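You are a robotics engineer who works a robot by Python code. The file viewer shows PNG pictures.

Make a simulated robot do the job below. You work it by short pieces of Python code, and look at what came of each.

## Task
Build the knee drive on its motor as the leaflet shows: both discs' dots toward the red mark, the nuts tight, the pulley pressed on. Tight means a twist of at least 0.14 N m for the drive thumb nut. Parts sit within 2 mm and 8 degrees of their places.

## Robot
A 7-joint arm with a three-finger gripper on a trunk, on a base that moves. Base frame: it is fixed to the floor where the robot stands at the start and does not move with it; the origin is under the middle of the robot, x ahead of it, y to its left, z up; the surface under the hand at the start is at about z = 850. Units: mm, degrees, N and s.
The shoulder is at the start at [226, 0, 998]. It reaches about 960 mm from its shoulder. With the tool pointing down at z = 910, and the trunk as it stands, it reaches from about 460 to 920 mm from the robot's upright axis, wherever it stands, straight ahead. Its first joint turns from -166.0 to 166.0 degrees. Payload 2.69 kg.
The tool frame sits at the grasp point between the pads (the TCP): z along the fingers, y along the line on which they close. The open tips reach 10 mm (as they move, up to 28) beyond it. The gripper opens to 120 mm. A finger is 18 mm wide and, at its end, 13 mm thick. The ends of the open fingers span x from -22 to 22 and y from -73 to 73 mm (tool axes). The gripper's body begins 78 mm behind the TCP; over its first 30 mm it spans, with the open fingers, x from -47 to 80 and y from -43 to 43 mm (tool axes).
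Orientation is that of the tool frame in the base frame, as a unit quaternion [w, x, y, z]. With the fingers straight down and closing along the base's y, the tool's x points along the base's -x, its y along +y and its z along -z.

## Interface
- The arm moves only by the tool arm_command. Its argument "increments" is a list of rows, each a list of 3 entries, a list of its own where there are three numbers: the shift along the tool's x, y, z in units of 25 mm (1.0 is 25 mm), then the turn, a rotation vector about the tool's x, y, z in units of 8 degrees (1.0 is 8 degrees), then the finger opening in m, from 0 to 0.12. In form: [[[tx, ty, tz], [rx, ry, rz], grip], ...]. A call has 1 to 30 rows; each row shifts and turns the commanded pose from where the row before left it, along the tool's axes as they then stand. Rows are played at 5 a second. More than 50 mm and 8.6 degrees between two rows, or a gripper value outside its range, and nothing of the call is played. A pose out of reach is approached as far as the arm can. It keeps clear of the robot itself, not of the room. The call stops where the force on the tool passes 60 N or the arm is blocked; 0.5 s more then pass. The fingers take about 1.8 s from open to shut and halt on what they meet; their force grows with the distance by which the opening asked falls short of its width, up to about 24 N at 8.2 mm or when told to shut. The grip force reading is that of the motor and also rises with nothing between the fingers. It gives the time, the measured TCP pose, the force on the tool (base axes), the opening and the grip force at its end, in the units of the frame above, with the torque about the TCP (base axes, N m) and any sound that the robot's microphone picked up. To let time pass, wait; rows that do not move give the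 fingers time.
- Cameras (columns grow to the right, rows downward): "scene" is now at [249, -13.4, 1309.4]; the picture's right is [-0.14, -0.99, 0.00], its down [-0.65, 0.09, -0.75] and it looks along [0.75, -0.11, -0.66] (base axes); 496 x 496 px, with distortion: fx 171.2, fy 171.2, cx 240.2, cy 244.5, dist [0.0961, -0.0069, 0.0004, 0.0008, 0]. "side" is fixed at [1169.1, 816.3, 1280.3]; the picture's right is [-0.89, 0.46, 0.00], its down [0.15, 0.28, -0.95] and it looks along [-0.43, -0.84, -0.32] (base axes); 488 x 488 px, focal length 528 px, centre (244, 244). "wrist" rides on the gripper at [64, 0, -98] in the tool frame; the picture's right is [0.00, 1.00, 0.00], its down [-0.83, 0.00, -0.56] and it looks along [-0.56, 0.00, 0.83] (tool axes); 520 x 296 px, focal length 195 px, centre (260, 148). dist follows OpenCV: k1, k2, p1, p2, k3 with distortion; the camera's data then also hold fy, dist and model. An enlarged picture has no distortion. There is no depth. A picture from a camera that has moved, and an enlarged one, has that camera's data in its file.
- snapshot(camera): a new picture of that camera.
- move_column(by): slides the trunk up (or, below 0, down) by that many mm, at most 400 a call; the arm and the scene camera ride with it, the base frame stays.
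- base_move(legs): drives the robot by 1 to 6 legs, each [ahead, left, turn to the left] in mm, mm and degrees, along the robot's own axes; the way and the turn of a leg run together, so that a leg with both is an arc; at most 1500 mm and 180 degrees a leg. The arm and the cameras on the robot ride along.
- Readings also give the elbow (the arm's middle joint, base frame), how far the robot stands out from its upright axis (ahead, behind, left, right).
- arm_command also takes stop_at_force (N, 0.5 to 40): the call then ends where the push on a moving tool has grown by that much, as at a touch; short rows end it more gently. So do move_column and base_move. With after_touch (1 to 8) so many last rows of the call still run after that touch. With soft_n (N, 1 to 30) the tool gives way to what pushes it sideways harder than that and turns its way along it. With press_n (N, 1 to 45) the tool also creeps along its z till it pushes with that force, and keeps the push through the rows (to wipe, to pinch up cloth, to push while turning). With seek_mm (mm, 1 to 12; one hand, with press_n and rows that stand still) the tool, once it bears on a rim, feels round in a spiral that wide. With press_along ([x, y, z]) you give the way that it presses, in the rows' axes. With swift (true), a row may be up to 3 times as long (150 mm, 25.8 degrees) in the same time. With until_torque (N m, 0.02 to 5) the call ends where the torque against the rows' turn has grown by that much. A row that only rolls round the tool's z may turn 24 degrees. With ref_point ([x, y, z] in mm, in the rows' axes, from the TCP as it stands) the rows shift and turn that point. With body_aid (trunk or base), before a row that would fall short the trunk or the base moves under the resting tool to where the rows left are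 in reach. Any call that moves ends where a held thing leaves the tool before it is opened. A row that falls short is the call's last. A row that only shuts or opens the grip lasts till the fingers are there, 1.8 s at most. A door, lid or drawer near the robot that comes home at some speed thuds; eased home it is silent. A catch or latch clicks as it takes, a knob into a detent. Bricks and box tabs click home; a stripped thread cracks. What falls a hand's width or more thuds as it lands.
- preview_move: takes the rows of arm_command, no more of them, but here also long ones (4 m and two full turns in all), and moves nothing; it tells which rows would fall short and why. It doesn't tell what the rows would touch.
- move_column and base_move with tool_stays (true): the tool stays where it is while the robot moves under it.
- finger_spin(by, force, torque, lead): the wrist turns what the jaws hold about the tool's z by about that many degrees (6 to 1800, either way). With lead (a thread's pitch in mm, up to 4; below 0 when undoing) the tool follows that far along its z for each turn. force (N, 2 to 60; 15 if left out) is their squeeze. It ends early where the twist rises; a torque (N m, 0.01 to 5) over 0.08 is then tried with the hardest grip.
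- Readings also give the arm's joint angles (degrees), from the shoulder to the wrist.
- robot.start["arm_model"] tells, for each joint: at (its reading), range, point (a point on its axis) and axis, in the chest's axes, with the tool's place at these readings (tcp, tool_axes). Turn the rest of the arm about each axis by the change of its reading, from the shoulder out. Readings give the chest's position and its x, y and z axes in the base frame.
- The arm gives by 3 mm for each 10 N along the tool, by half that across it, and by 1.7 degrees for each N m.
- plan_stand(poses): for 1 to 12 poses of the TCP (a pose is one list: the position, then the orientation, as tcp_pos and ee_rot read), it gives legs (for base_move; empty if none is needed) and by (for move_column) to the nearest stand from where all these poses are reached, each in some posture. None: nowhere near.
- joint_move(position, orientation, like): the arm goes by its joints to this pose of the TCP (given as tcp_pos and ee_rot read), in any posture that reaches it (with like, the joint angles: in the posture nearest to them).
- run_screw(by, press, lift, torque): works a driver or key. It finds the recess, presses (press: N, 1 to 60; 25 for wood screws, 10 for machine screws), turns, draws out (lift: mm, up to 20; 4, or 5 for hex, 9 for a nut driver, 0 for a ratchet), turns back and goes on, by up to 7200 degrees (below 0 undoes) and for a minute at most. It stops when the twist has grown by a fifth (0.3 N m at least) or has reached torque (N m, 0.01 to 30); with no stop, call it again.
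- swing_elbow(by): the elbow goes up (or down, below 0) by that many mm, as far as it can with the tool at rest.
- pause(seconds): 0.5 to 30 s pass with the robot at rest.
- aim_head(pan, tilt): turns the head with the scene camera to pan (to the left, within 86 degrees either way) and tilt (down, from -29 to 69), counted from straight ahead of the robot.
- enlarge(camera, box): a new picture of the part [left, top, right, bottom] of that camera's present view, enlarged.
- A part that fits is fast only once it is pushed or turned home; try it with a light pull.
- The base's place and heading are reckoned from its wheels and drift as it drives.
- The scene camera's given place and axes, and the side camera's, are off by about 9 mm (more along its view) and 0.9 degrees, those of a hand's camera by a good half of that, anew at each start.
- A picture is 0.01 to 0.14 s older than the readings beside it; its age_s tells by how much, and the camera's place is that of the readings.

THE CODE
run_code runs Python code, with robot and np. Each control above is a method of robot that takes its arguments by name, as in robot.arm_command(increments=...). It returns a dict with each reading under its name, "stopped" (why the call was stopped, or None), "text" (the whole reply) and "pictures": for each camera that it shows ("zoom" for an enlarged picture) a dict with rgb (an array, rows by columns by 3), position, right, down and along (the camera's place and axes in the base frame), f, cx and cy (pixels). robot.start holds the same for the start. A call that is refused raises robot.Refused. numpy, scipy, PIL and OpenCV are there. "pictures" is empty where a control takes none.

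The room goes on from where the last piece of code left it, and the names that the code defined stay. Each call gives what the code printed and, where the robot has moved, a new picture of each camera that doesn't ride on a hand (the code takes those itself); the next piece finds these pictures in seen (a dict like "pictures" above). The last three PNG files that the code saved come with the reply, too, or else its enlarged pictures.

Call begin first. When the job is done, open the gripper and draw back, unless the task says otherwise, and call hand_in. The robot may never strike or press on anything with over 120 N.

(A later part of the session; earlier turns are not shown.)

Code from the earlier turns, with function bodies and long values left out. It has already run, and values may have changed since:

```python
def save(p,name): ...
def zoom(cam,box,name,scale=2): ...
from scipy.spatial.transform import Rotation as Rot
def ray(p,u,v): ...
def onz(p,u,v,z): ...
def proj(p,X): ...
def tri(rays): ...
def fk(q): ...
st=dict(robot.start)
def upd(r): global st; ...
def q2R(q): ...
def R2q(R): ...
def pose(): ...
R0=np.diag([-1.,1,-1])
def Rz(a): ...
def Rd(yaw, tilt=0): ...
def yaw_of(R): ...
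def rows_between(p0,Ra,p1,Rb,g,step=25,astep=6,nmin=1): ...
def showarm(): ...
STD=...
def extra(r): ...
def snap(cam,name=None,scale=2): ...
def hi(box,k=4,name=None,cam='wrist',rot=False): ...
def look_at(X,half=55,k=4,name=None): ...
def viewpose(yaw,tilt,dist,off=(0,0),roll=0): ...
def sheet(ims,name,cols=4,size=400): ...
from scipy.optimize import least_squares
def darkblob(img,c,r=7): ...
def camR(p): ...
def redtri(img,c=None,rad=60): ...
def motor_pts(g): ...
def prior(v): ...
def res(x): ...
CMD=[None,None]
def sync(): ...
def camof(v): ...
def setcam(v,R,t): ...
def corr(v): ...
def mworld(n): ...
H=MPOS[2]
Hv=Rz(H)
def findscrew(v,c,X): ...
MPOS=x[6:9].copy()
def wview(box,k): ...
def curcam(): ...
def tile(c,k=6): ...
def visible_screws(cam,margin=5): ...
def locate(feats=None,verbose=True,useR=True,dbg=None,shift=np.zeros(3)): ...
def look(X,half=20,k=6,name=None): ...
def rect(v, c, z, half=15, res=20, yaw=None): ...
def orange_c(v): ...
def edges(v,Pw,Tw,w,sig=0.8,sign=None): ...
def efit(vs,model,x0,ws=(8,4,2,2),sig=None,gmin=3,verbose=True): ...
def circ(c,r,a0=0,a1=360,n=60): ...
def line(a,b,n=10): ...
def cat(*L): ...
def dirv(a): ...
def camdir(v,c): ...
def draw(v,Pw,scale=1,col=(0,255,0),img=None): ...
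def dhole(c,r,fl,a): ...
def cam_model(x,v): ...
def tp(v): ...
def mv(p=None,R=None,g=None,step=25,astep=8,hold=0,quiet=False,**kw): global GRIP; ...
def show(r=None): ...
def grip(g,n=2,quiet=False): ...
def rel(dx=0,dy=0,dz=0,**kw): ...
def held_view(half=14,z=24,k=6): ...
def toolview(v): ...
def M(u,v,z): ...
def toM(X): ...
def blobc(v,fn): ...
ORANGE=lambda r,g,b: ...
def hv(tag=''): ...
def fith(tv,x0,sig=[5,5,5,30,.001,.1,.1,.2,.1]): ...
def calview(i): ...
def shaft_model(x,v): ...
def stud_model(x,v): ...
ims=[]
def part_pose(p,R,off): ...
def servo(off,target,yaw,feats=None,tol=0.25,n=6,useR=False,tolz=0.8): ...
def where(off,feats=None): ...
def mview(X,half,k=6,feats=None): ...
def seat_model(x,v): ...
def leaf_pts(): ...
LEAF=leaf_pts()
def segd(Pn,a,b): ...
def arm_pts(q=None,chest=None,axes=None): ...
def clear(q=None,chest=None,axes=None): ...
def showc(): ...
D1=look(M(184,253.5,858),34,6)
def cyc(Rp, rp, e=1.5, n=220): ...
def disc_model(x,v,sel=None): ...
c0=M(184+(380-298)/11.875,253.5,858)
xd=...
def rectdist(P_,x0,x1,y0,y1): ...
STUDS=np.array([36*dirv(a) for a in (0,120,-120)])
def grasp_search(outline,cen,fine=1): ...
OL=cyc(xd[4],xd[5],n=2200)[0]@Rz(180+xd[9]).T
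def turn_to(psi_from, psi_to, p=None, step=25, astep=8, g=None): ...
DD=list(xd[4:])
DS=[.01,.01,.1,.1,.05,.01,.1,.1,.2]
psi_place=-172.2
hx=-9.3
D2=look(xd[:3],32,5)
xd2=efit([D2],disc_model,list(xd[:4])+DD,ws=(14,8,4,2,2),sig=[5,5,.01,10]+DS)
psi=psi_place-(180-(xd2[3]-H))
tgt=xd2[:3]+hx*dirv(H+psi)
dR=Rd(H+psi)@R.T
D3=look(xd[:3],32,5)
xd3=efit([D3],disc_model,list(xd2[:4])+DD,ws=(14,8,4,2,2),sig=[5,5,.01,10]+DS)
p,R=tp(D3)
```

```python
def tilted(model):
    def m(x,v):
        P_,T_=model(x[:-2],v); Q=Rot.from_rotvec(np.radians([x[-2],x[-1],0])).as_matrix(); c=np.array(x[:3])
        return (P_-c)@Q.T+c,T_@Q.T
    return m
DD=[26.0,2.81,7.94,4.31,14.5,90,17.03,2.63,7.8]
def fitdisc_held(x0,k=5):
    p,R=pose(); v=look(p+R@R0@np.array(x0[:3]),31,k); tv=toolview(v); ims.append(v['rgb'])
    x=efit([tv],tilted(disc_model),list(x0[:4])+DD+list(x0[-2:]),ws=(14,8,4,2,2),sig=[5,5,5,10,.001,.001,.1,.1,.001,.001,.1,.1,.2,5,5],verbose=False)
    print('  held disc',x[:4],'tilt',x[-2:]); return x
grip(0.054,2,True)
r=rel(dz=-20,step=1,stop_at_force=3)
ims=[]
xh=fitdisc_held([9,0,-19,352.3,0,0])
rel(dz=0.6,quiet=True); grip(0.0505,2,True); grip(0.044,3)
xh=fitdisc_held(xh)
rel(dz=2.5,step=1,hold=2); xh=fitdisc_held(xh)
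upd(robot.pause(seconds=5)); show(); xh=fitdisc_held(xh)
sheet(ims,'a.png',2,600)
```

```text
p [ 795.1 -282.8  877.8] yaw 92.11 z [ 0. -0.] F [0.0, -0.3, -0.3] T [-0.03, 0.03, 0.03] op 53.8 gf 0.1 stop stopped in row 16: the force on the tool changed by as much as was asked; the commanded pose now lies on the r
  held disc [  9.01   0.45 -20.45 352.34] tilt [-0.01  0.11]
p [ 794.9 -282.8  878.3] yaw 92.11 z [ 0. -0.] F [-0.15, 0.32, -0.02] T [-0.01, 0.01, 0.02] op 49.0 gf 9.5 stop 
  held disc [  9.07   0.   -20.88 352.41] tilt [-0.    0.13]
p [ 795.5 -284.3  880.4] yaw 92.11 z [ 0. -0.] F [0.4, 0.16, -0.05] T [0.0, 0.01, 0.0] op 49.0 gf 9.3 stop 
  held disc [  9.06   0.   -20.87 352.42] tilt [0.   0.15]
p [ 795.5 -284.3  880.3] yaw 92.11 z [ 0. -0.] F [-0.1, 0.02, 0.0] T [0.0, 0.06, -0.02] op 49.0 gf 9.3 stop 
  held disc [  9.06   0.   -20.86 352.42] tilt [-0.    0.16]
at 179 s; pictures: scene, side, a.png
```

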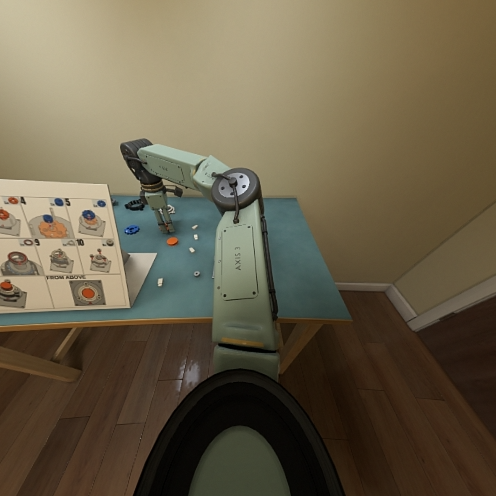

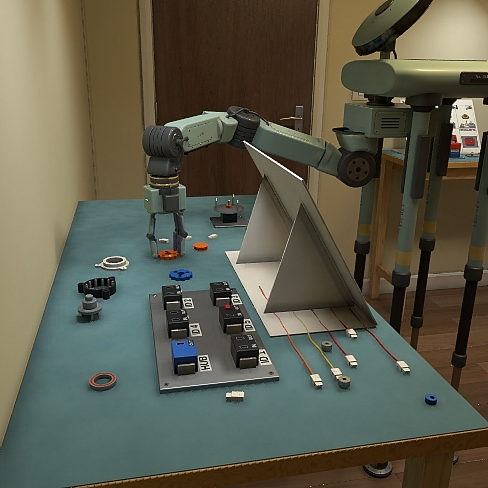

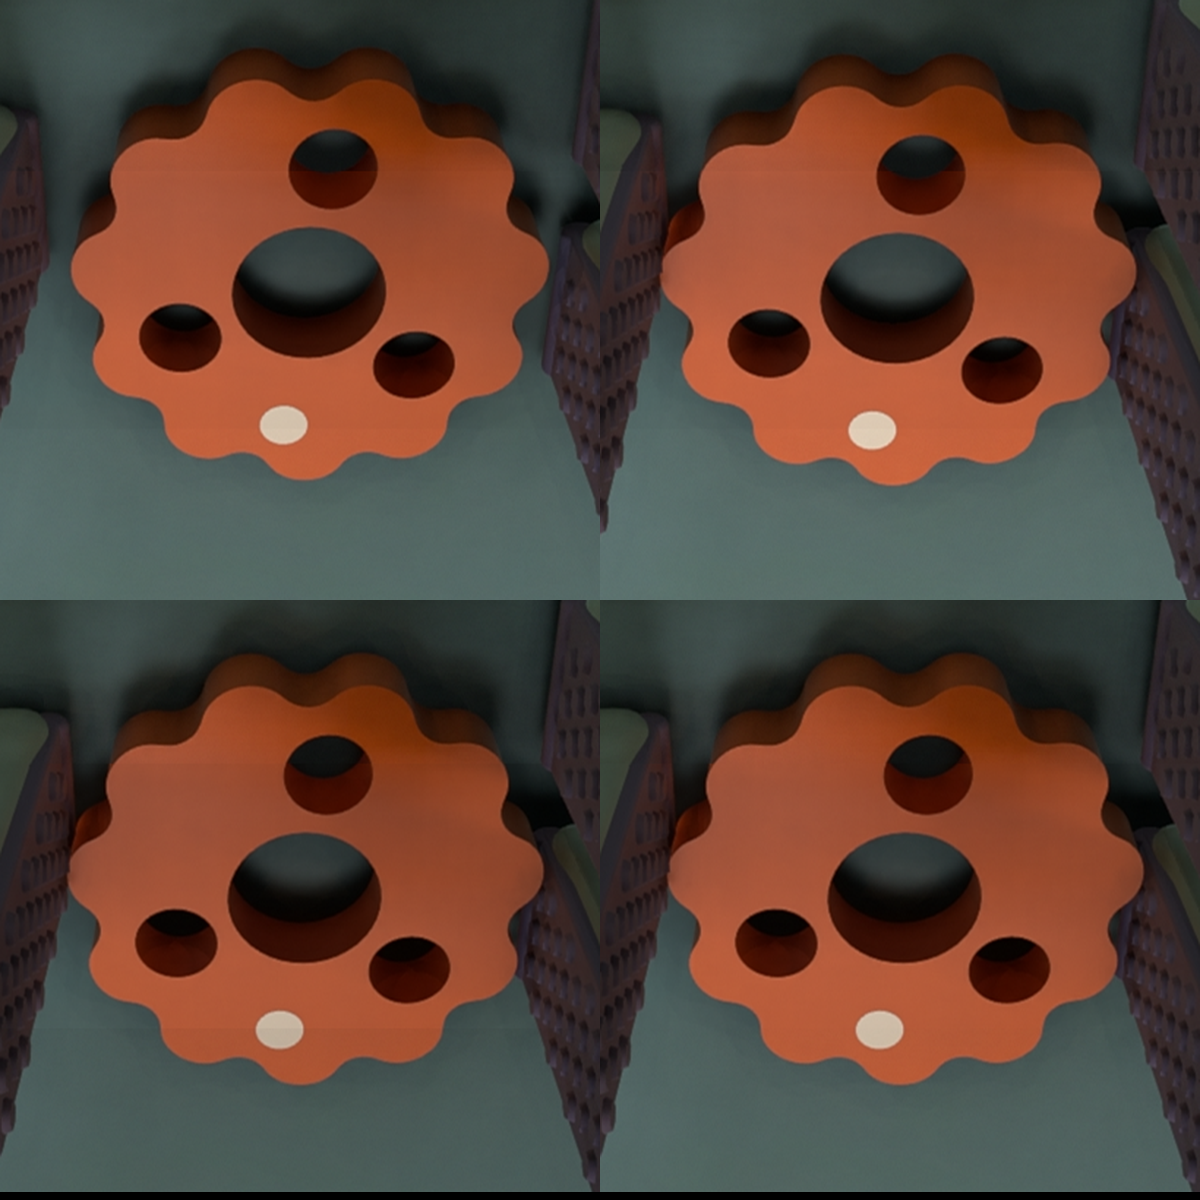

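```python
rel(dz=20,step=5,quiet=True); rel(dz=65,step=12,quiet=True)
psi_p=180-xh[3]; print(psi_p)
tgt=M(0,-1.4,965)-xh[0]*dirv(H+psi_p)
turn_to(psi,psi_p,tgt,step=15,astep=5); mv(hold=2)
ims=[]; xh=fitdisc_held(xh)
off=np.array([xh[0],xh[1],xh[2]-7.7])
locate(useR=False,dbg='b.png')
p,R=servo(off,M(0.04,-1.37,927),H+180-xh[3],tol=.5,n=3)
zoom('side',[208,175,252,219],'c.png',1.5); snap('wrist','a.png');
```

```text
-172.42117144859765
p [ 554.8 -474.2  963.8] yaw 173.12 z [0.5 0.2] F [-0.1, -0.9, -1.1] T [0.01, 0.0, -0.01] op 49.0 gf 9.6 stop 
p [ 555.1 -474.   963.7] yaw 173.12 z [0.5 0.1] F [0.0, -0.27, -0.13] T [0.05, 0.03, 0.02] op 49.0 gf 9.2 stop 
  held disc [  9.18   0.02 -21.14 352.4 ] tilt [-0.06 -0.03]
loc ['S2', 'S3'] p [ 554.25 -472.74  963.72] yaw 173.07 tilt [0.42 0.01] vs reading [-0.54  0.6  -0.2 ] maxres 0.7
  servo err (M axes) [ 0.57 -1.9  -7.81] yaw err 0.09 tilt [0.42 0.01]
  servo err (M axes) [-0.46 -0.36  0.4 ] yaw err 0.09 tilt [-0.1   0.16]
  servo err (M axes) [-0.46 -0.38  0.37] yaw err 0.10 tilt [-0.1   0.16]
at 189 s; pictures: scene, side, b.png, c.png, a.png
```

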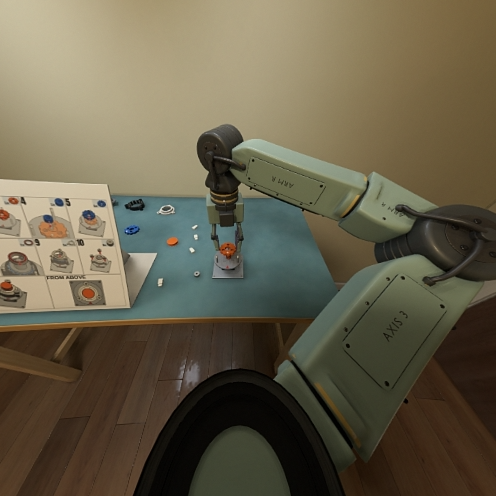

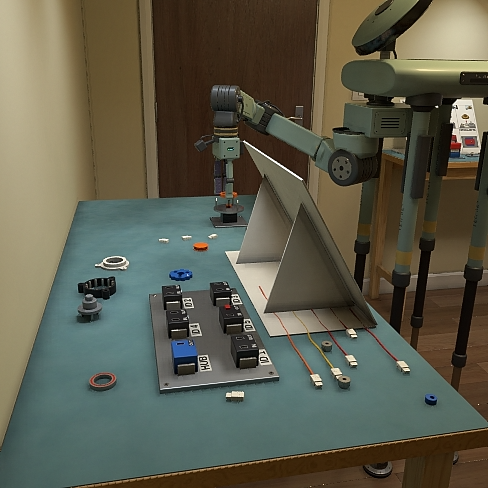

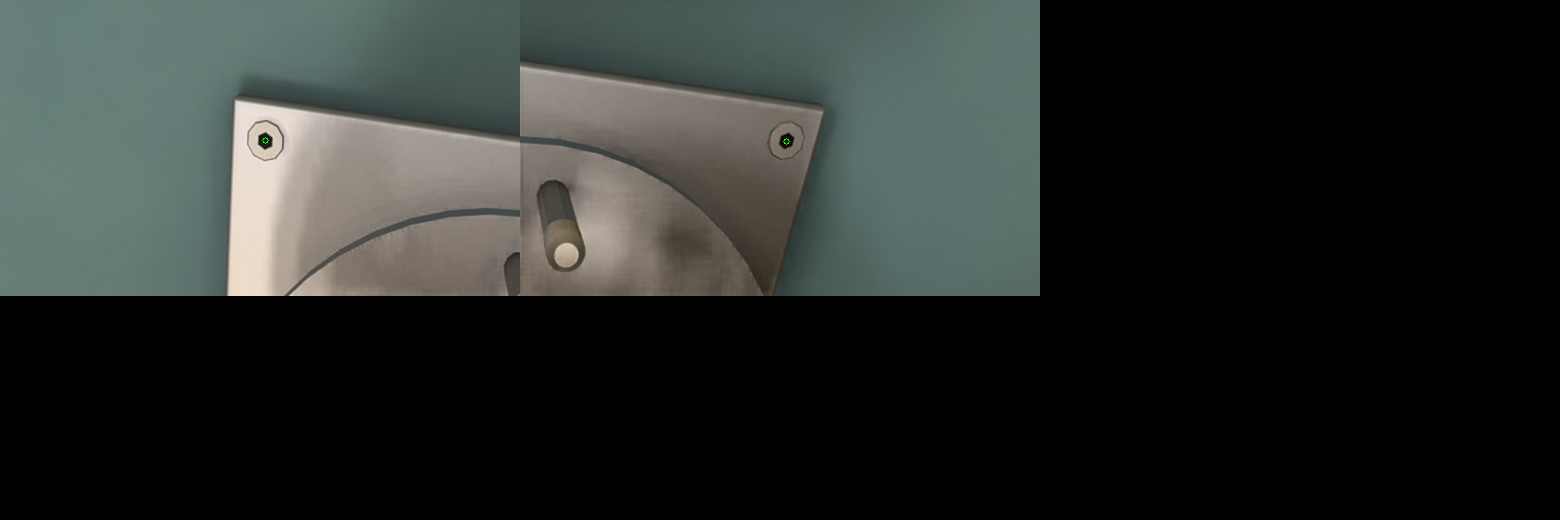

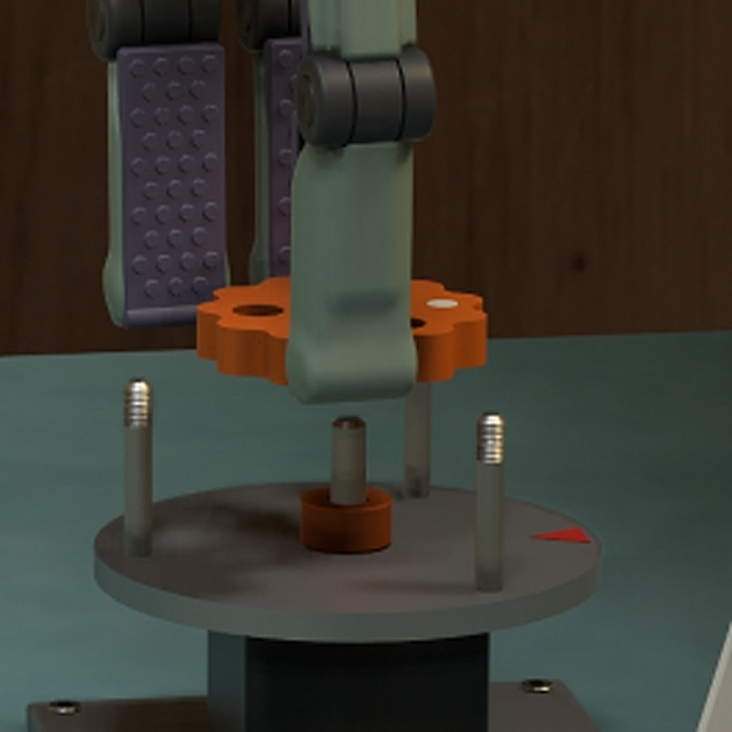

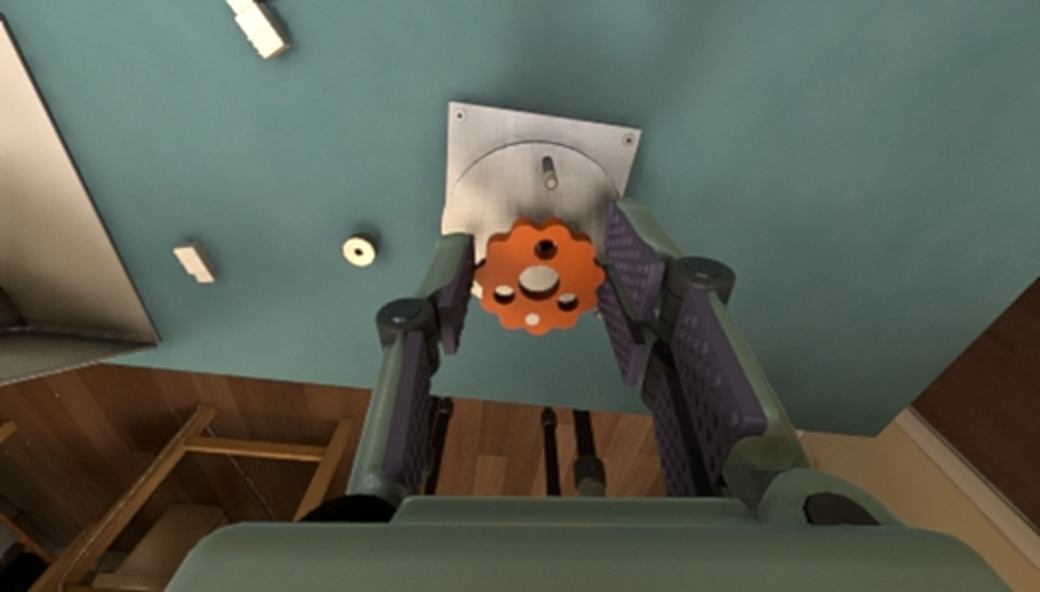

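```python
r=rel(dz=-22,step=2.5,stop_at_force=3,hold=3)
if not r['stopped']:
    p,R=servo(off,M(0.04,-1.37,904),H+180-xh[3],tol=.25,n=5)
    r=rel(dz=-12,step=.7,stop_at_force=3,hold=2); where(off)
ims=[]; xh2=fitdisc_held(xh); sheet(ims,'a.png',1,700)
zoom('side',[208,180,252,224],'c.png',1.5);
```

```text
p [ 556.9 -473.4  933.6] yaw 173.12 z [-0.1  0.2] F [0.21, 0.03, -0.58] T [-0.05, 0.0, 0.01] op 49.0 gf 8.9 stop 
  servo err (M axes) [-0.43 -1.34 -1.74] yaw err 0.10 tilt [-0.06  0.17]
  servo err (M axes) [-0.45  0.64 -0.76] yaw err 0.10 tilt [-0.1   0.17]
  servo err (M axes) [0.51 0.18 0.24] yaw err 0.09 tilt [-0.13  0.2 ]
  servo err (M axes) [-0.47 -0.45  0.39] yaw err 0.10 tilt [-0.13  0.14]
  servo err (M axes) [-0.48 -0.44  0.38] yaw err 0.10 tilt [-0.13  0.14]
p [ 555.4 -475.6  922.4] yaw 173.12 z [-0.1  0.1] F [-0.8, -1.3, 0.6] T [0.0, 0.03, 0.0] op 49.0 gf 10.3 stop stopped in row 18: the force on the tool changed by as much as was asked; the commanded pose now lies on the r
  part at [ -0.24  -1.92 893.67] yaw-H -172.42 tilt [-0.   0.1]
  held disc [  9.1    0.01 -21.03 352.43] tilt [0.03 0.36]
at 200 s; pictures: scene, side, a.png, c.png
```

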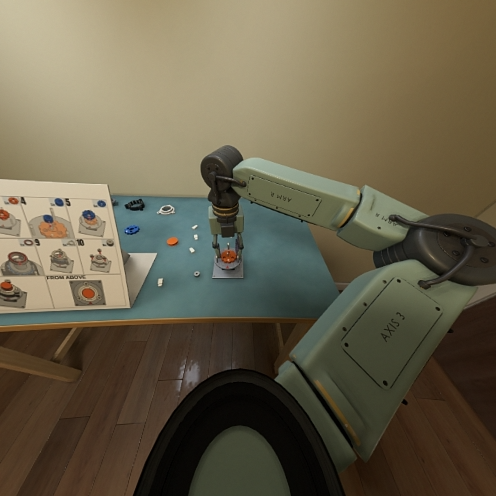

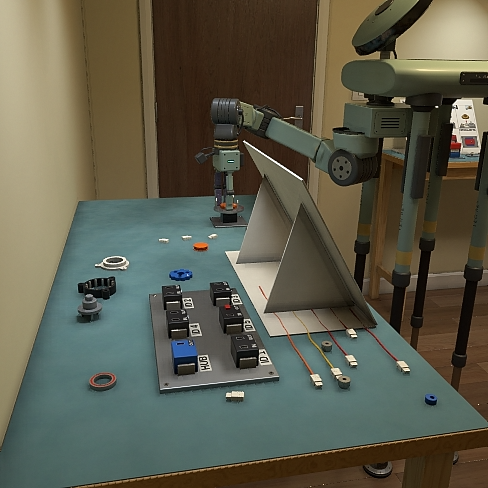

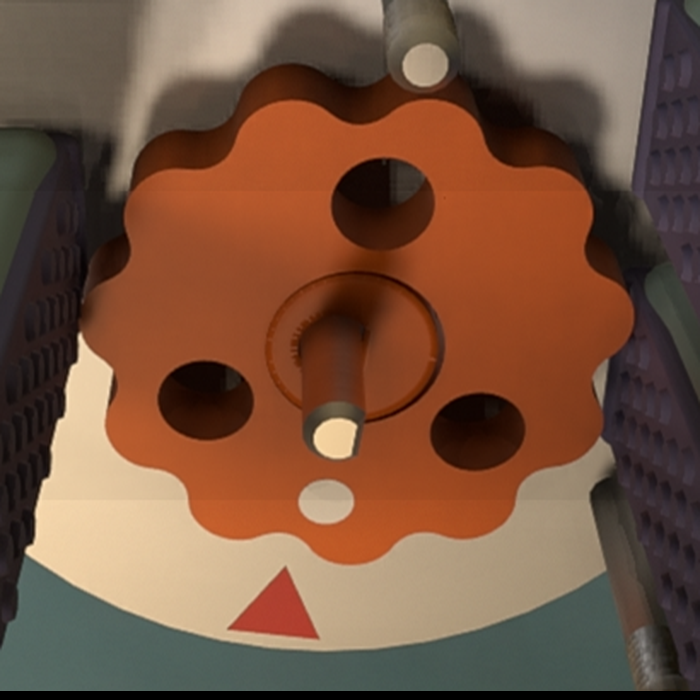

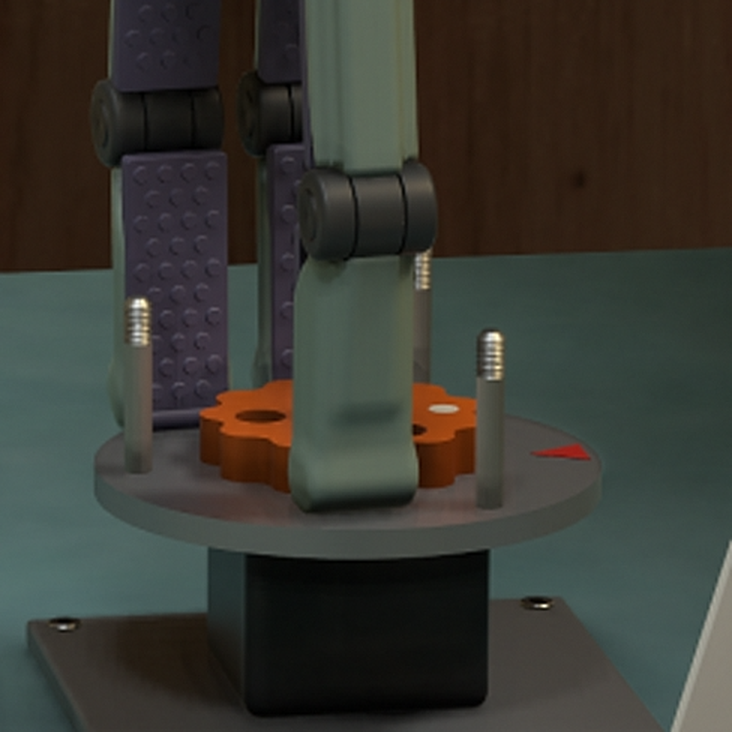

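```python
grip(0.055,2); rel(dz=12,step=3,quiet=True,stop_at_force=4); rel(dz=35,step=10,hold=2,quiet=True); grip(0.07,2,True)
Va=mview(M(0,0,900),32,5)
mv(M(0,0,968),Rd(H-90),hold=3,quiet=True); mv(M(0,0,968),Rd(H),hold=3); Vb=mview(M(0,0,900),32,5)
c=M(0,-1.5,901.7)
xod=efit([Va,Vb],disc_model,[c[0],c[1],c[2],H+180]+DD,sig=[5,5,5,10,1,1,1,1,1,1,1,1,.1]); print(toM(xod[:3]),(xod[3]-H)%360)
sheet([draw(v,disc_model(xod,v)[0],2) for v in (Va,Vb)],'a.png',2,700)
```

```text
p [ 555.4 -475.6  922.5] yaw 173.12 z [-0.1  0.1] F [-0.07, -0.05, 0.1] T [0.0, 0.0, 0.02] op 54.8 gf 0.0 stop 
p [ 545.5 -470.2  968.2] yaw -14.82 z [-0.  -0.1] F [-0.43, 0.05, 0.03] T [0.0, 0.0, 0.0] op 70.0 gf 0.0 stop 
fit [ 545.47 -474.12  901.96  165.44   25.85    2.83    7.97    4.33   14.45   90.06   16.94    2.65    7.8 ] med res 0.22 inl 0.95
[  0.21  -1.84 901.96] 179.8786151478544
at 211 s; pictures: scene, side, a.png
```

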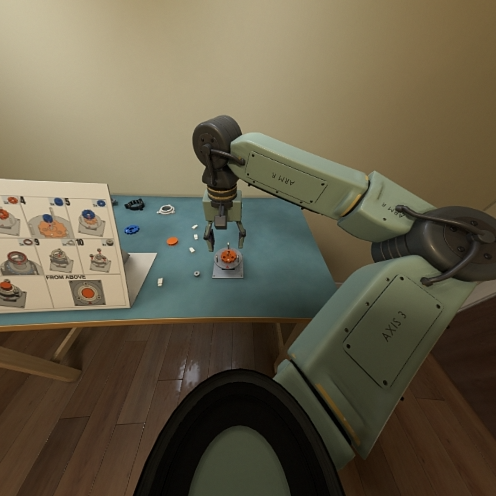

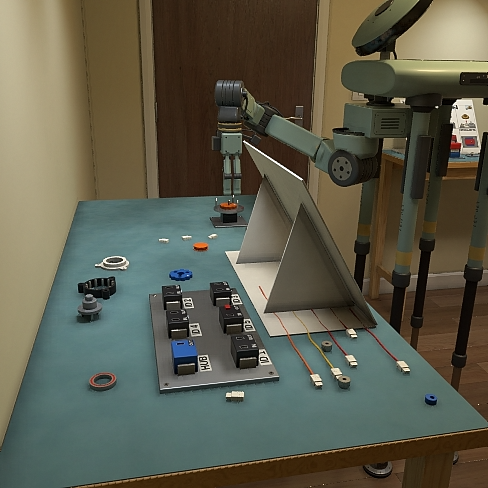

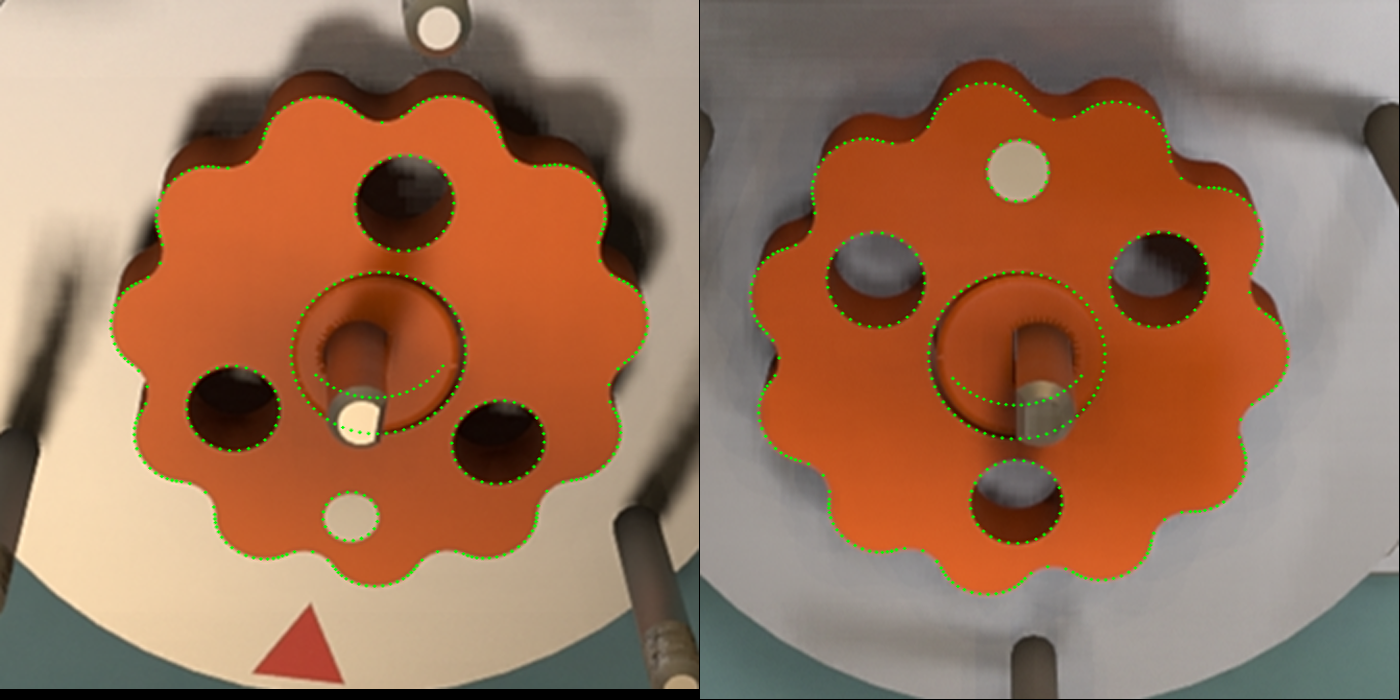

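```python
def base_now():
    x_,y_,h=st['robot x, y, heading']; m=toM([x_,y_,0]); return np.array([m[0],m[1],h-MPOS[2]])
def drive(way):
    # way: list of (u,v,heading rel. to table); straight legs, turns on the spot
    x_,y_,h=st['robot x, y, heading']; b0=(x_,y_,h); legs=[]
    for u,v,a in way:
        T=M(u,v,0); a=a+MPOS[2]
        d=Rz(h).T@(T-[x_,y_,0])
        if np.hypot(*d[:2])>3: legs.append([float(d[0]),float(d[1]),0.]); x_,y_=T[:2]
        if abs(a-h)>.5: legs.append([0.,0.,float(a-h)]); h=a
    r=upd(robot.base_move(legs=legs))
    for l in r['text'].split('\n'):
        if l.split(':')[0] not in STD: print('   >>',l)
    sync(); print('base',base_now(),'tcp M',toM(pose()[0]),'op',r['opening'],r['grip_force'],r['stopped']); return r
HOME=base_now(); print(HOME)
mv(M(0,0,1005),Rd(H),hold=1)
drive([(HOME[0]-160,HOME[1],0),(HOME[0]-160,800,0)]); showc()
def wsnap(name=None): return corr(dict(snap('wrist',name),tcp=np.array(st['tcp_pos']),R=q2R(st['ee_rot'])))
W=wsnap('a.png')
```

```text
[-605.11  -29.43   -0.81]
p [ 546.  -469.2 1004.9] yaw -14.82 z [0. 0.] F [0.6, -0.2, -0.4] T [-0.01, -0.01, -0.01] op 70.0 gf 0.1 stop 
base [-755.41  781.25    0.39] tcp M [-152.99  829.39 1005.1 ] op 70.0 0.1 None
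clear upper,fore,hand,fingers,cam [291. 239. 202. 170. 208.] elbow M [-312.  524. 1123.] q [55.6, 108.0, -62.0, 114.3, -61.2, 106.1, -113.3]
at 220 s; pictures: scene, side, a.png
```

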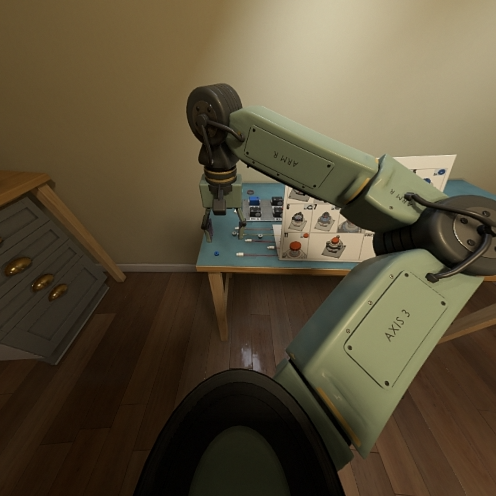

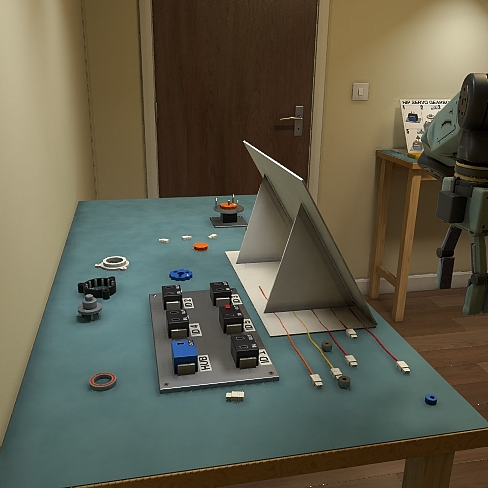

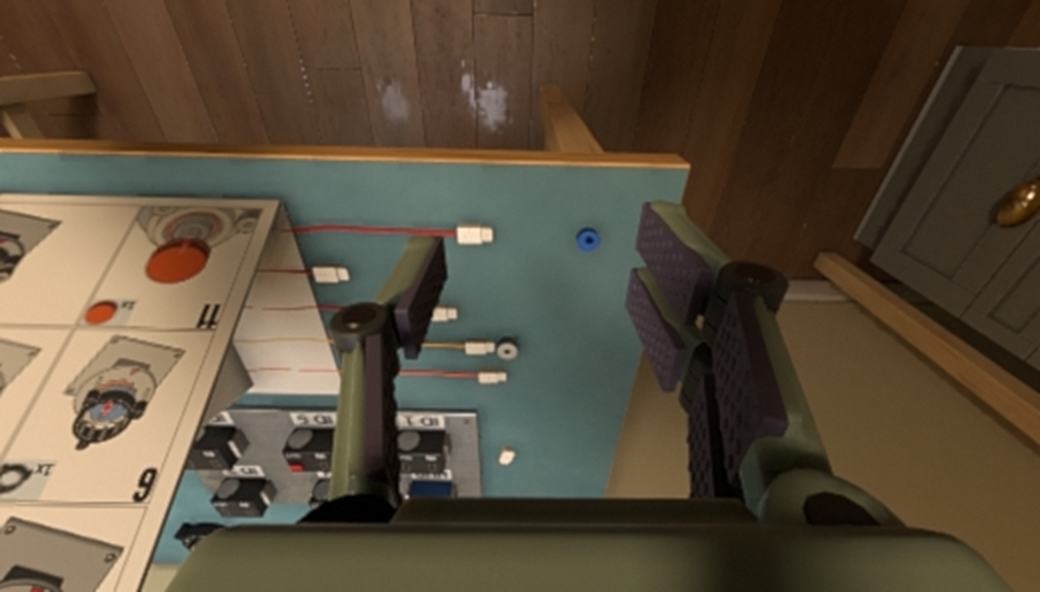

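```python
for n,(u,v,z) in dict(bcam=(588,240,858),nut2=(507,352,862),leafBL=(279,200,851),sheet=(340,393,852),corner=(690,168,850),edge=(300,160,850)).items(): print(n,toM(onz(W,u/2-.5,v/2-.5,z)))
BC=onz(W,588/2-.5,240/2-.5,858)
mv(M(-60,820,1000),Rd(H),g=0.12,hold=2); showc()
W1=corr(hi([60,20,340,240],3,'a.png'))
mv(M(-30,830,1000),Rd(H-90),hold=2); showc()
W2=corr(hi([120,40,400,250],3,'b.png'))
mv(np.r_[BC[:2],920]+Hv@[0,-10,0],Rd(H-90),g=0.03,hold=3)
BLUE=lambda r,g,b:(b>r*1.8)&(b>g*1.3)&(b>30)
V2=look(BC,18,6); c1=onz(V2,*blobc(V2,BLUE),854.5); print(toM(c1))
sheet([V2['rgb'],rect(V2,c1,858.2,12,30)],'c.png',2,600)
```

```text
bcam [-104.69  869.89  858.  ]
nut2 [ -1.7  813.16 862.  ]
leafBL [-125.96  655.83  851.  ]
sheet [ 63.31 654.   852.  ]
corner [-154.2   932.12  850.  ]
edge [-152.99  677.47  850.  ]
p [690.7 337.7 998.8] yaw -14.25 z [-0.2  0.1] F [0.62, -0.81, 0.13] T [-0.04, -0.01, -0.04] op 119.6 gf 0.1 stop 
clear upper,fore,hand,fingers,cam [257. 172. 149. 139. 153.] elbow M [-277.  555. 1115.] q [48.0, 107.3, -69.1, 97.4, -69.0, 107.5, -123.8]
p [722.8 337.4 999.5] yaw -104.54 z [-0.4 -0.2] F [-0.02, 0.12, 0.55] T [-0.01, -0.01, -0.02] op 119.6 gf 0.0 stop 
clear upper,fore,hand,fingers,cam [282. 170. 152. 150. 155.] elbow M [-280.  579. 1159.] q [45.8, 115.8, -78.8, 90.8, -63.5, 100.0, -39.5]
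p [659.4 386.8 919.4] yaw -104.70 z [ 0.1 -0.2] F [0.13, 0.09, -0.2] T [-0.01, 0.03, 0.0] op 29.2 gf 0.0 stop 
[-104.05  870.17  854.5 ]
at 226 s; pictures: scene, side, a.png, b.png, c.png
```

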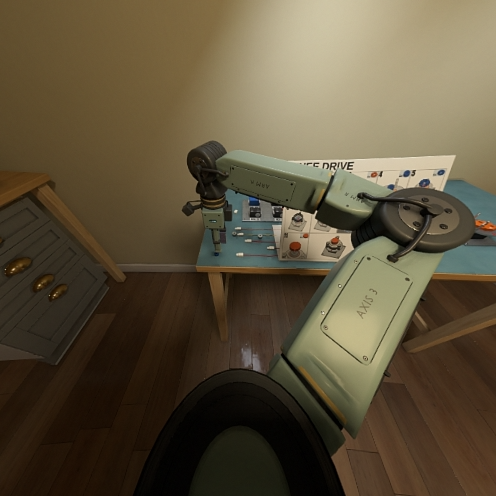

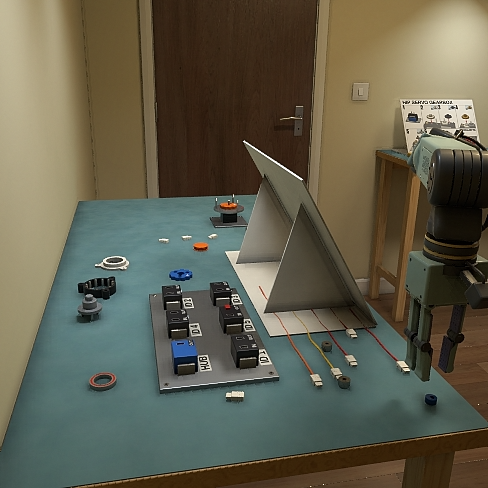

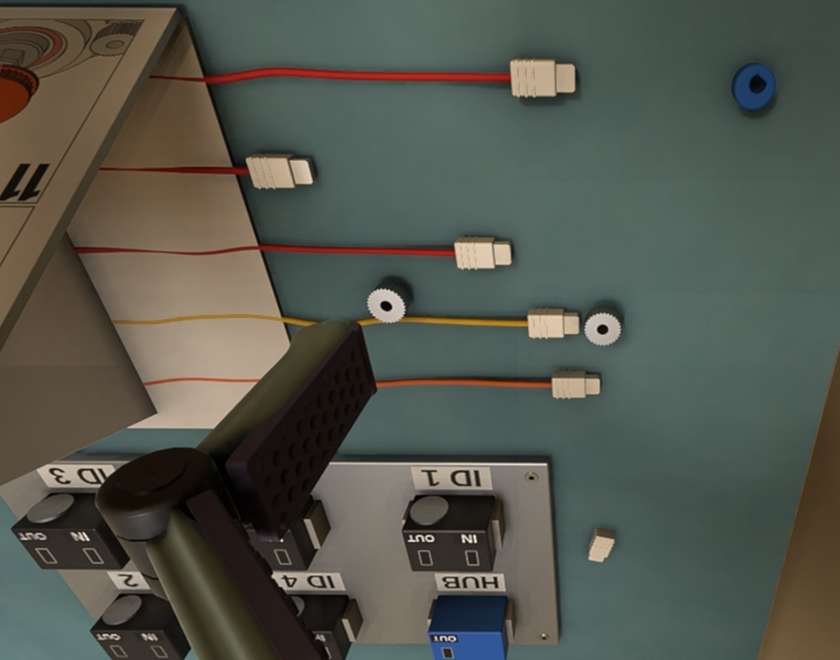

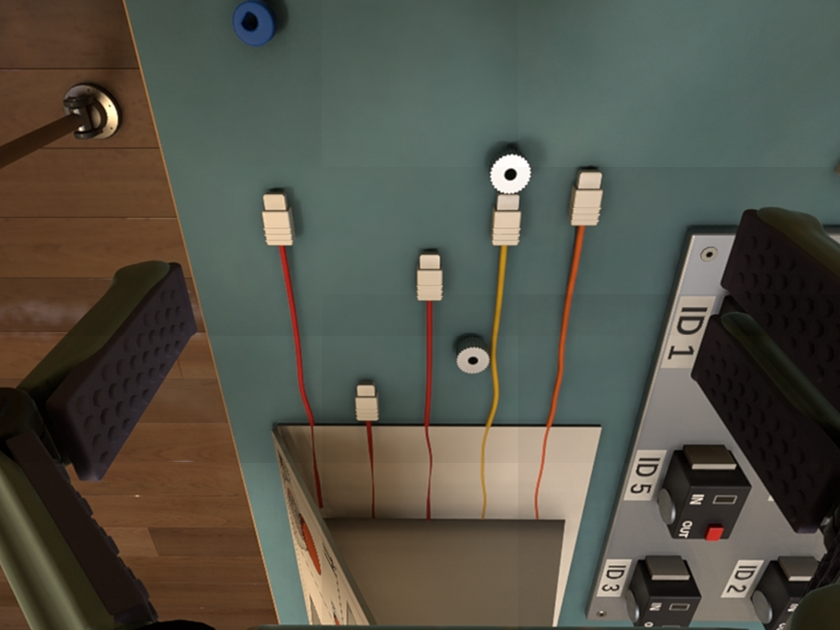

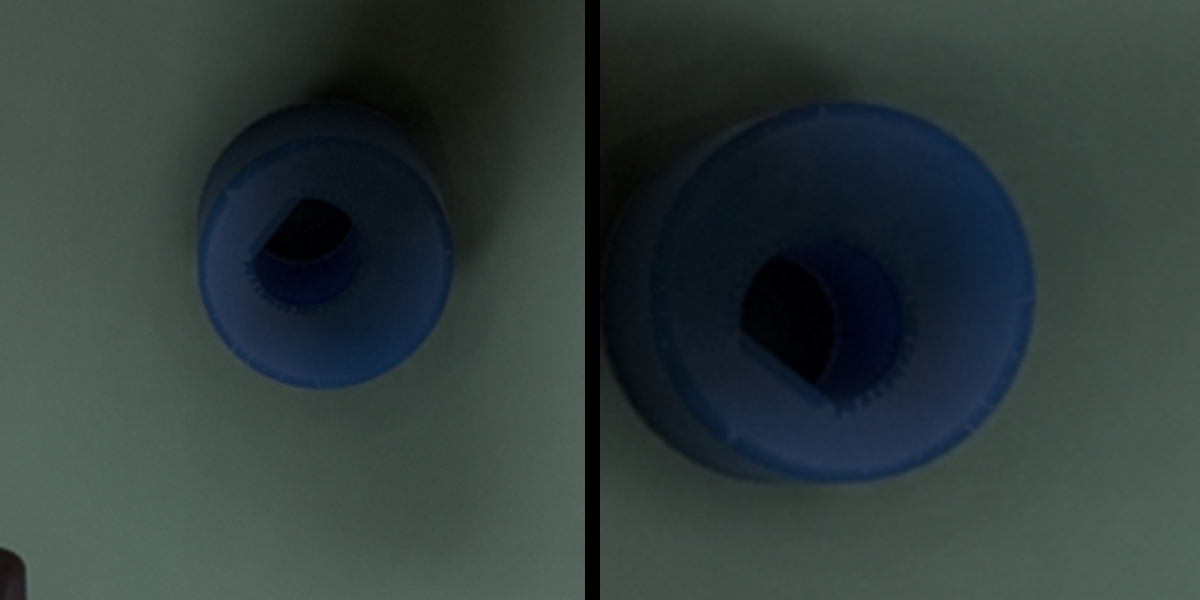

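```python
LEFTVIEWS=[W1,W2]; LEFTBASE=st['robot x, y, heading']
def bright(v,gain=None):
    v=dict(v); v.pop('_s',None); a=v['rgb'].astype(float); gain=gain or 170/np.percentile(a,97); v['rgb']=np.clip(a*gain,0,255).astype(np.uint8); return v
CAMB=[7.7,3.23,2.19,-1.45,7.7]
V2b=bright(V2)
xo=efit([V2b],cam_model,[c1[0],c1[1]-2,858,H+141]+CAMB,ws=(20,14,8,4,2,2),sig=[5,5,.01,30,.05,.1,.1,.2,.1])
im0=draw(V2b,cam_model(xo,V2b)[0],2)
p,R=tp(V2); psi=xo[3]-H-360; print(psi)
turn_to(-90,psi,CMD[0]+np.r_[xo[:2]-p[:2],-15],g=0.026); mv(hold=2,quiet=True)
V3=bright(look(xo[:3],16)); xo=efit([V3],cam_model,xo,ws=(20,14,8,4,2,2),sig=[5,5,.01,30,.05,.1,.1,.2,.1]); p,R=tp(V3); print(R0@R.T@(xo[:3]-p),xo[3]-yaw_of(R))
sheet([im0,draw(V3,cam_model(xo,V3)[0],2)],'a.png',2,600)
```

```text
fit [663.47 395.82 858.   170.97   6.21   5.62   5.62  -1.53  -0.38] med res 0.38 inl 0.78
-174.58457327070204
p [663.8 395.4 903.8] yaw 170.94 z [-0.1  0. ] F [0.2, 0.6, -0.9] T [0.04, -0.01, 0.01] op 25.1 gf 0.0 stop 
fit [664.35 395.14 857.99 170.97   6.09   5.38   5.38  -1.31  -0.18] med res 0.60 inl 0.62
[ -0.75   1.15 -45.47] -0.07546054316452455
at 229 s; pictures: scene, side, a.png
```

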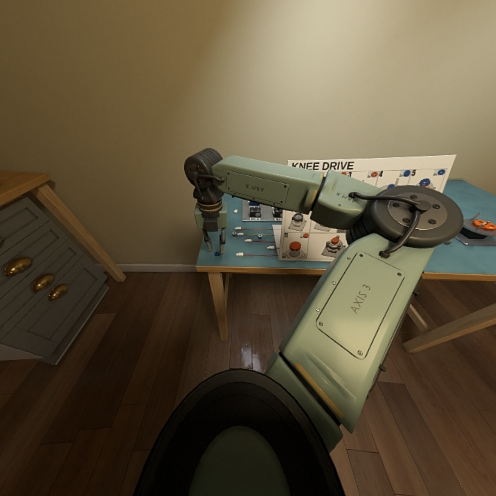

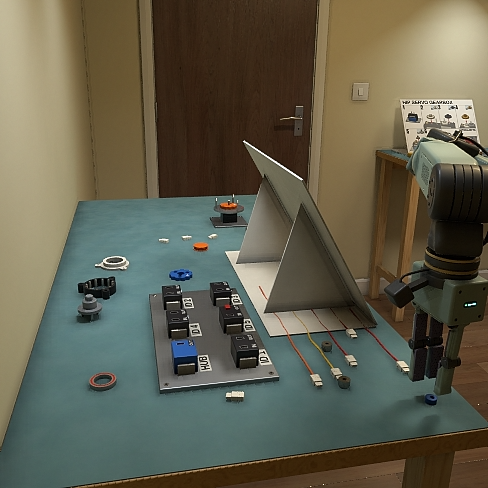

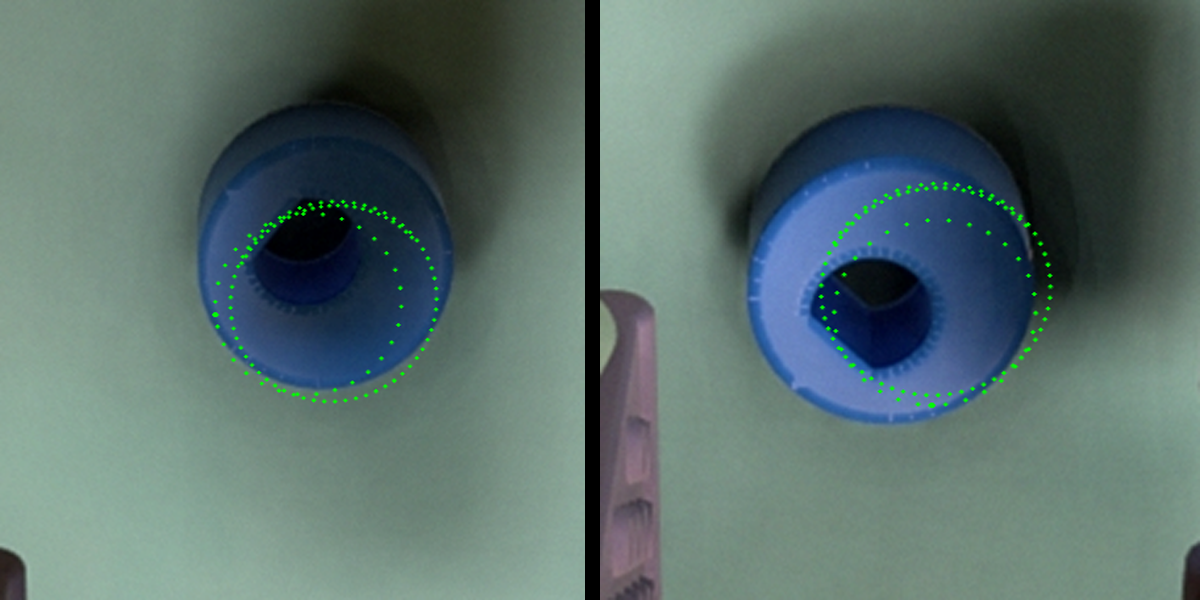

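```python
def efit(vs,model,x0,ws=(8,4,2,2),sig=None,gmin=3,verbose=True):
    x=np.array(x0,float); x00=x.copy()
    for w in ws:
        E=[edges(v,*model(x,v),w) for v in vs]; fs=max(.5,w/4)
        def f(x,raw=False):
            o=np.concatenate([((proj(v,model(x,v)[0])-e[0])*e[1]).sum(1)*np.clip(e[2]/10,0,1)*(e[2]>gmin) for v,e in zip(vs,E)])
            if raw: return o
            o=np.sign(o)*fs*np.sqrt(np.log1p((o/fs)**2))
            return o if sig is None else np.r_[o,(x-x00)/np.array(sig)*fs]
        s=least_squares(f,x); x=s.x
    o=f(x,True)
    if verbose: print('fit',x,'med res %.2f'%np.median(np.abs(o)),'inl %.2f'%np.mean(np.abs(o)<1))
    return x
def px(v,u,w,size): s=max(v['rgb'].shape[:2])/size; return ((u+.5)*s-.5,(w+.5)*s-.5)
c1=onz(V3,*px(V3,291,291,600),857.6)
xo=efit([V3],cam_model,[c1[0],c1[1],858,H+141]+CAMB,ws=(6,4,2,2),sig=[5,5,.01,30,.05,.1,.1,.2,.1])
im0=draw(V3,cam_model(xo,V3)[0],2)
p,R=tp(V3); print(xo[3]-H)
mv(CMD[0]+np.r_[xo[:2]-p[:2],-15],Rd(xo[3]),hold=3)
V4=bright(look(xo[:3],16)); xo=efit([V4],cam_model,xo,ws=(10,8,4,2,2),sig=[5,5,.01,30,.05,.1,.1,.2,.1]); p,R=tp(V4); print(R0@R.T@(xo[:3]-p),xo[3]-yaw_of(R))
sheet([im0,draw(V4,cam_model(xo,V4)[0],2)],'a.png',2,600)
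```

```text
fit [664.54 397.5  858.   128.91   7.66   3.23   2.24  -1.57   7.83] med res 0.16 inl 0.98
143.3527591763268
p [664.6 395.6 889.7] yaw 128.66 z [-0.2  0.2] F [0.03, 0.03, -0.12] T [0.01, -0.02, 0.01] op 25.1 gf 0.0 stop 
fit [663.7  397.03 858.   128.17   7.71   3.28   2.08  -1.6    7.8 ] med res 0.16 inl 0.98
[  1.31   0.05 -31.72] -0.5374177102236501
at 231 s; pictures: scene, side, a.png
```

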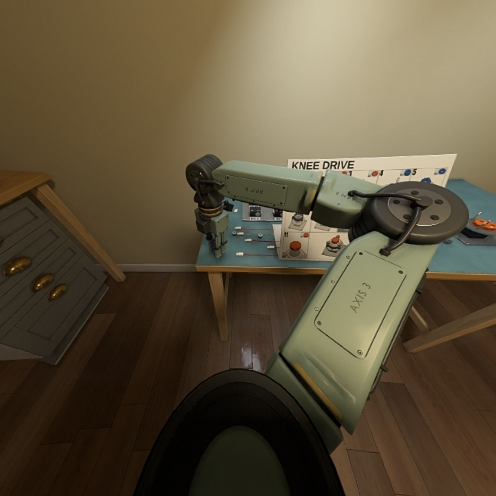

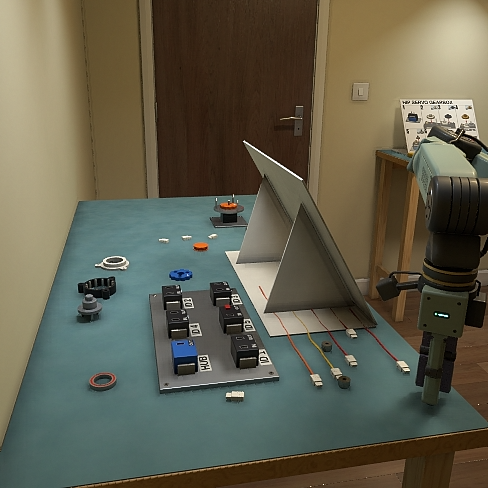

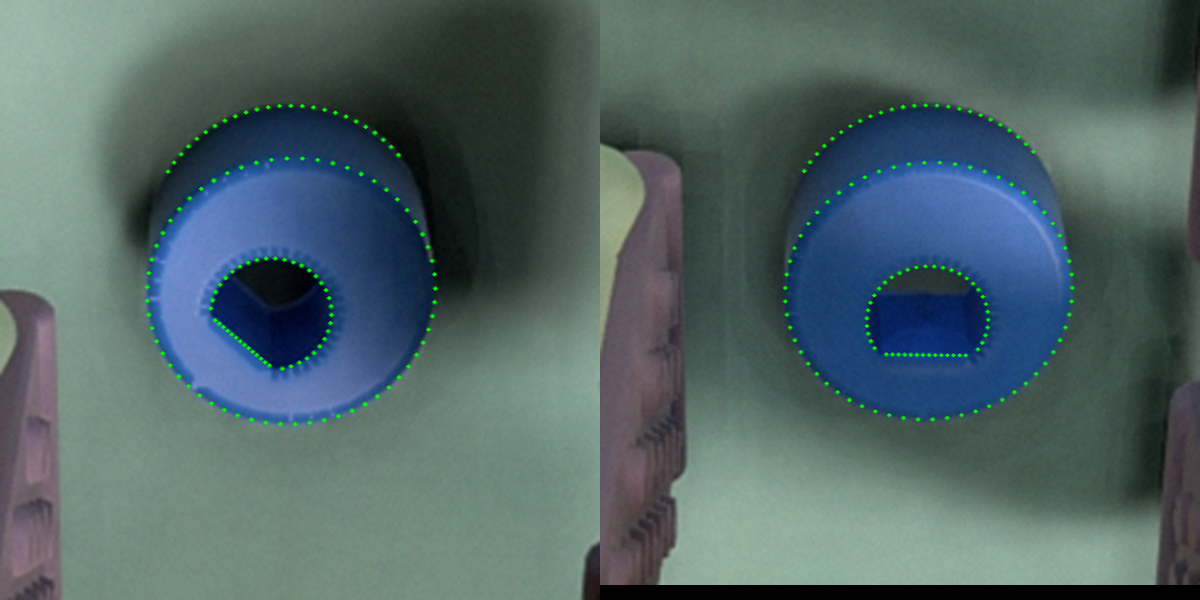

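```python
mv(CMD[0]+np.r_[xo[:2]-p[:2],0],hold=2,quiet=True)
r=rel(dz=-17,step=1,stop_at_force=3)
ims=[]
def hv(half=14):
    v=bright(held_view(half)); ims.append(v['rgb']); return toolview(v)
sg=[5,5,.3,30,.03,.1,.2,.1,.1]
def fith(tv,x0,sig=sg): return efit([tv],cam_model,x0,ws=(10,6,4,2,2),sig=sig)
xh=fith(hv(),[0,0,-20.2,0]+CAMB)
grip(0.018,2,True); grip(0.012,2); grip(0.009,2)
rel(dz=2.5,step=1,hold=2); xh=fith(hv(),list(xh[:2])+[-20.2,0]+CAMB)
upd(robot.pause(seconds=4)); show(); xh=fith(hv(),list(xh[:2])+[-20.2,0]+CAMB)
sheet(ims,'a.png',3,500)
```

```text
p [662.2 397.6 878.5] yaw 128.82 z [-0.1  0.3] F [0.5, 0.2, 0.8] T [-0.01, 0.0, -0.01] op 25.1 gf 0.1 stop stopped in row 14: the force on the tool changed by as much as was asked; the commanded pose now lies on the r
fit [ -1.09  -0.54 -20.26  -0.71   7.7    3.26   2.05  -1.62   7.59] med res 0.20 inl 0.97
p [663.7 397.2 878.3] yaw 128.82 z [-0.1  0.3] F [-0.03, -0.05, 0.01] T [0.02, 0.0, -0.05] op 14.3 gf 6.1 stop 
p [663.7 397.2 878.3] yaw 128.82 z [-0.1  0.3] F [-0.05, -0.05, -0.1] T [-0.02, -0.01, 0.03] op 14.3 gf 13.0 stop 
p [664.1 396.4 880.8] yaw 128.82 z [-0.1  0.3] F [-0.13, 0.47, -0.08] T [0.01, 0.02, -0.01] op 14.3 gf 13.2 stop 
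fit [ -0.92   0.46 -19.95  -0.07   7.72   3.26   2.01  -1.7    7.85] med res 0.14 inl 0.91
p [664.1 396.4 880.7] yaw 128.82 z [-0.1  0.3] F [0.06, -0.18, -0.08] T [-0.01, 0.0, -0.02] op 14.3 gf 13.6 stop 
fit [ -0.9    0.47 -19.99   0.06   7.72   3.24   2.02  -1.69   7.86] med res 0.14 inl 0.89
at 243 s; pictures: scene, side, a.png
```

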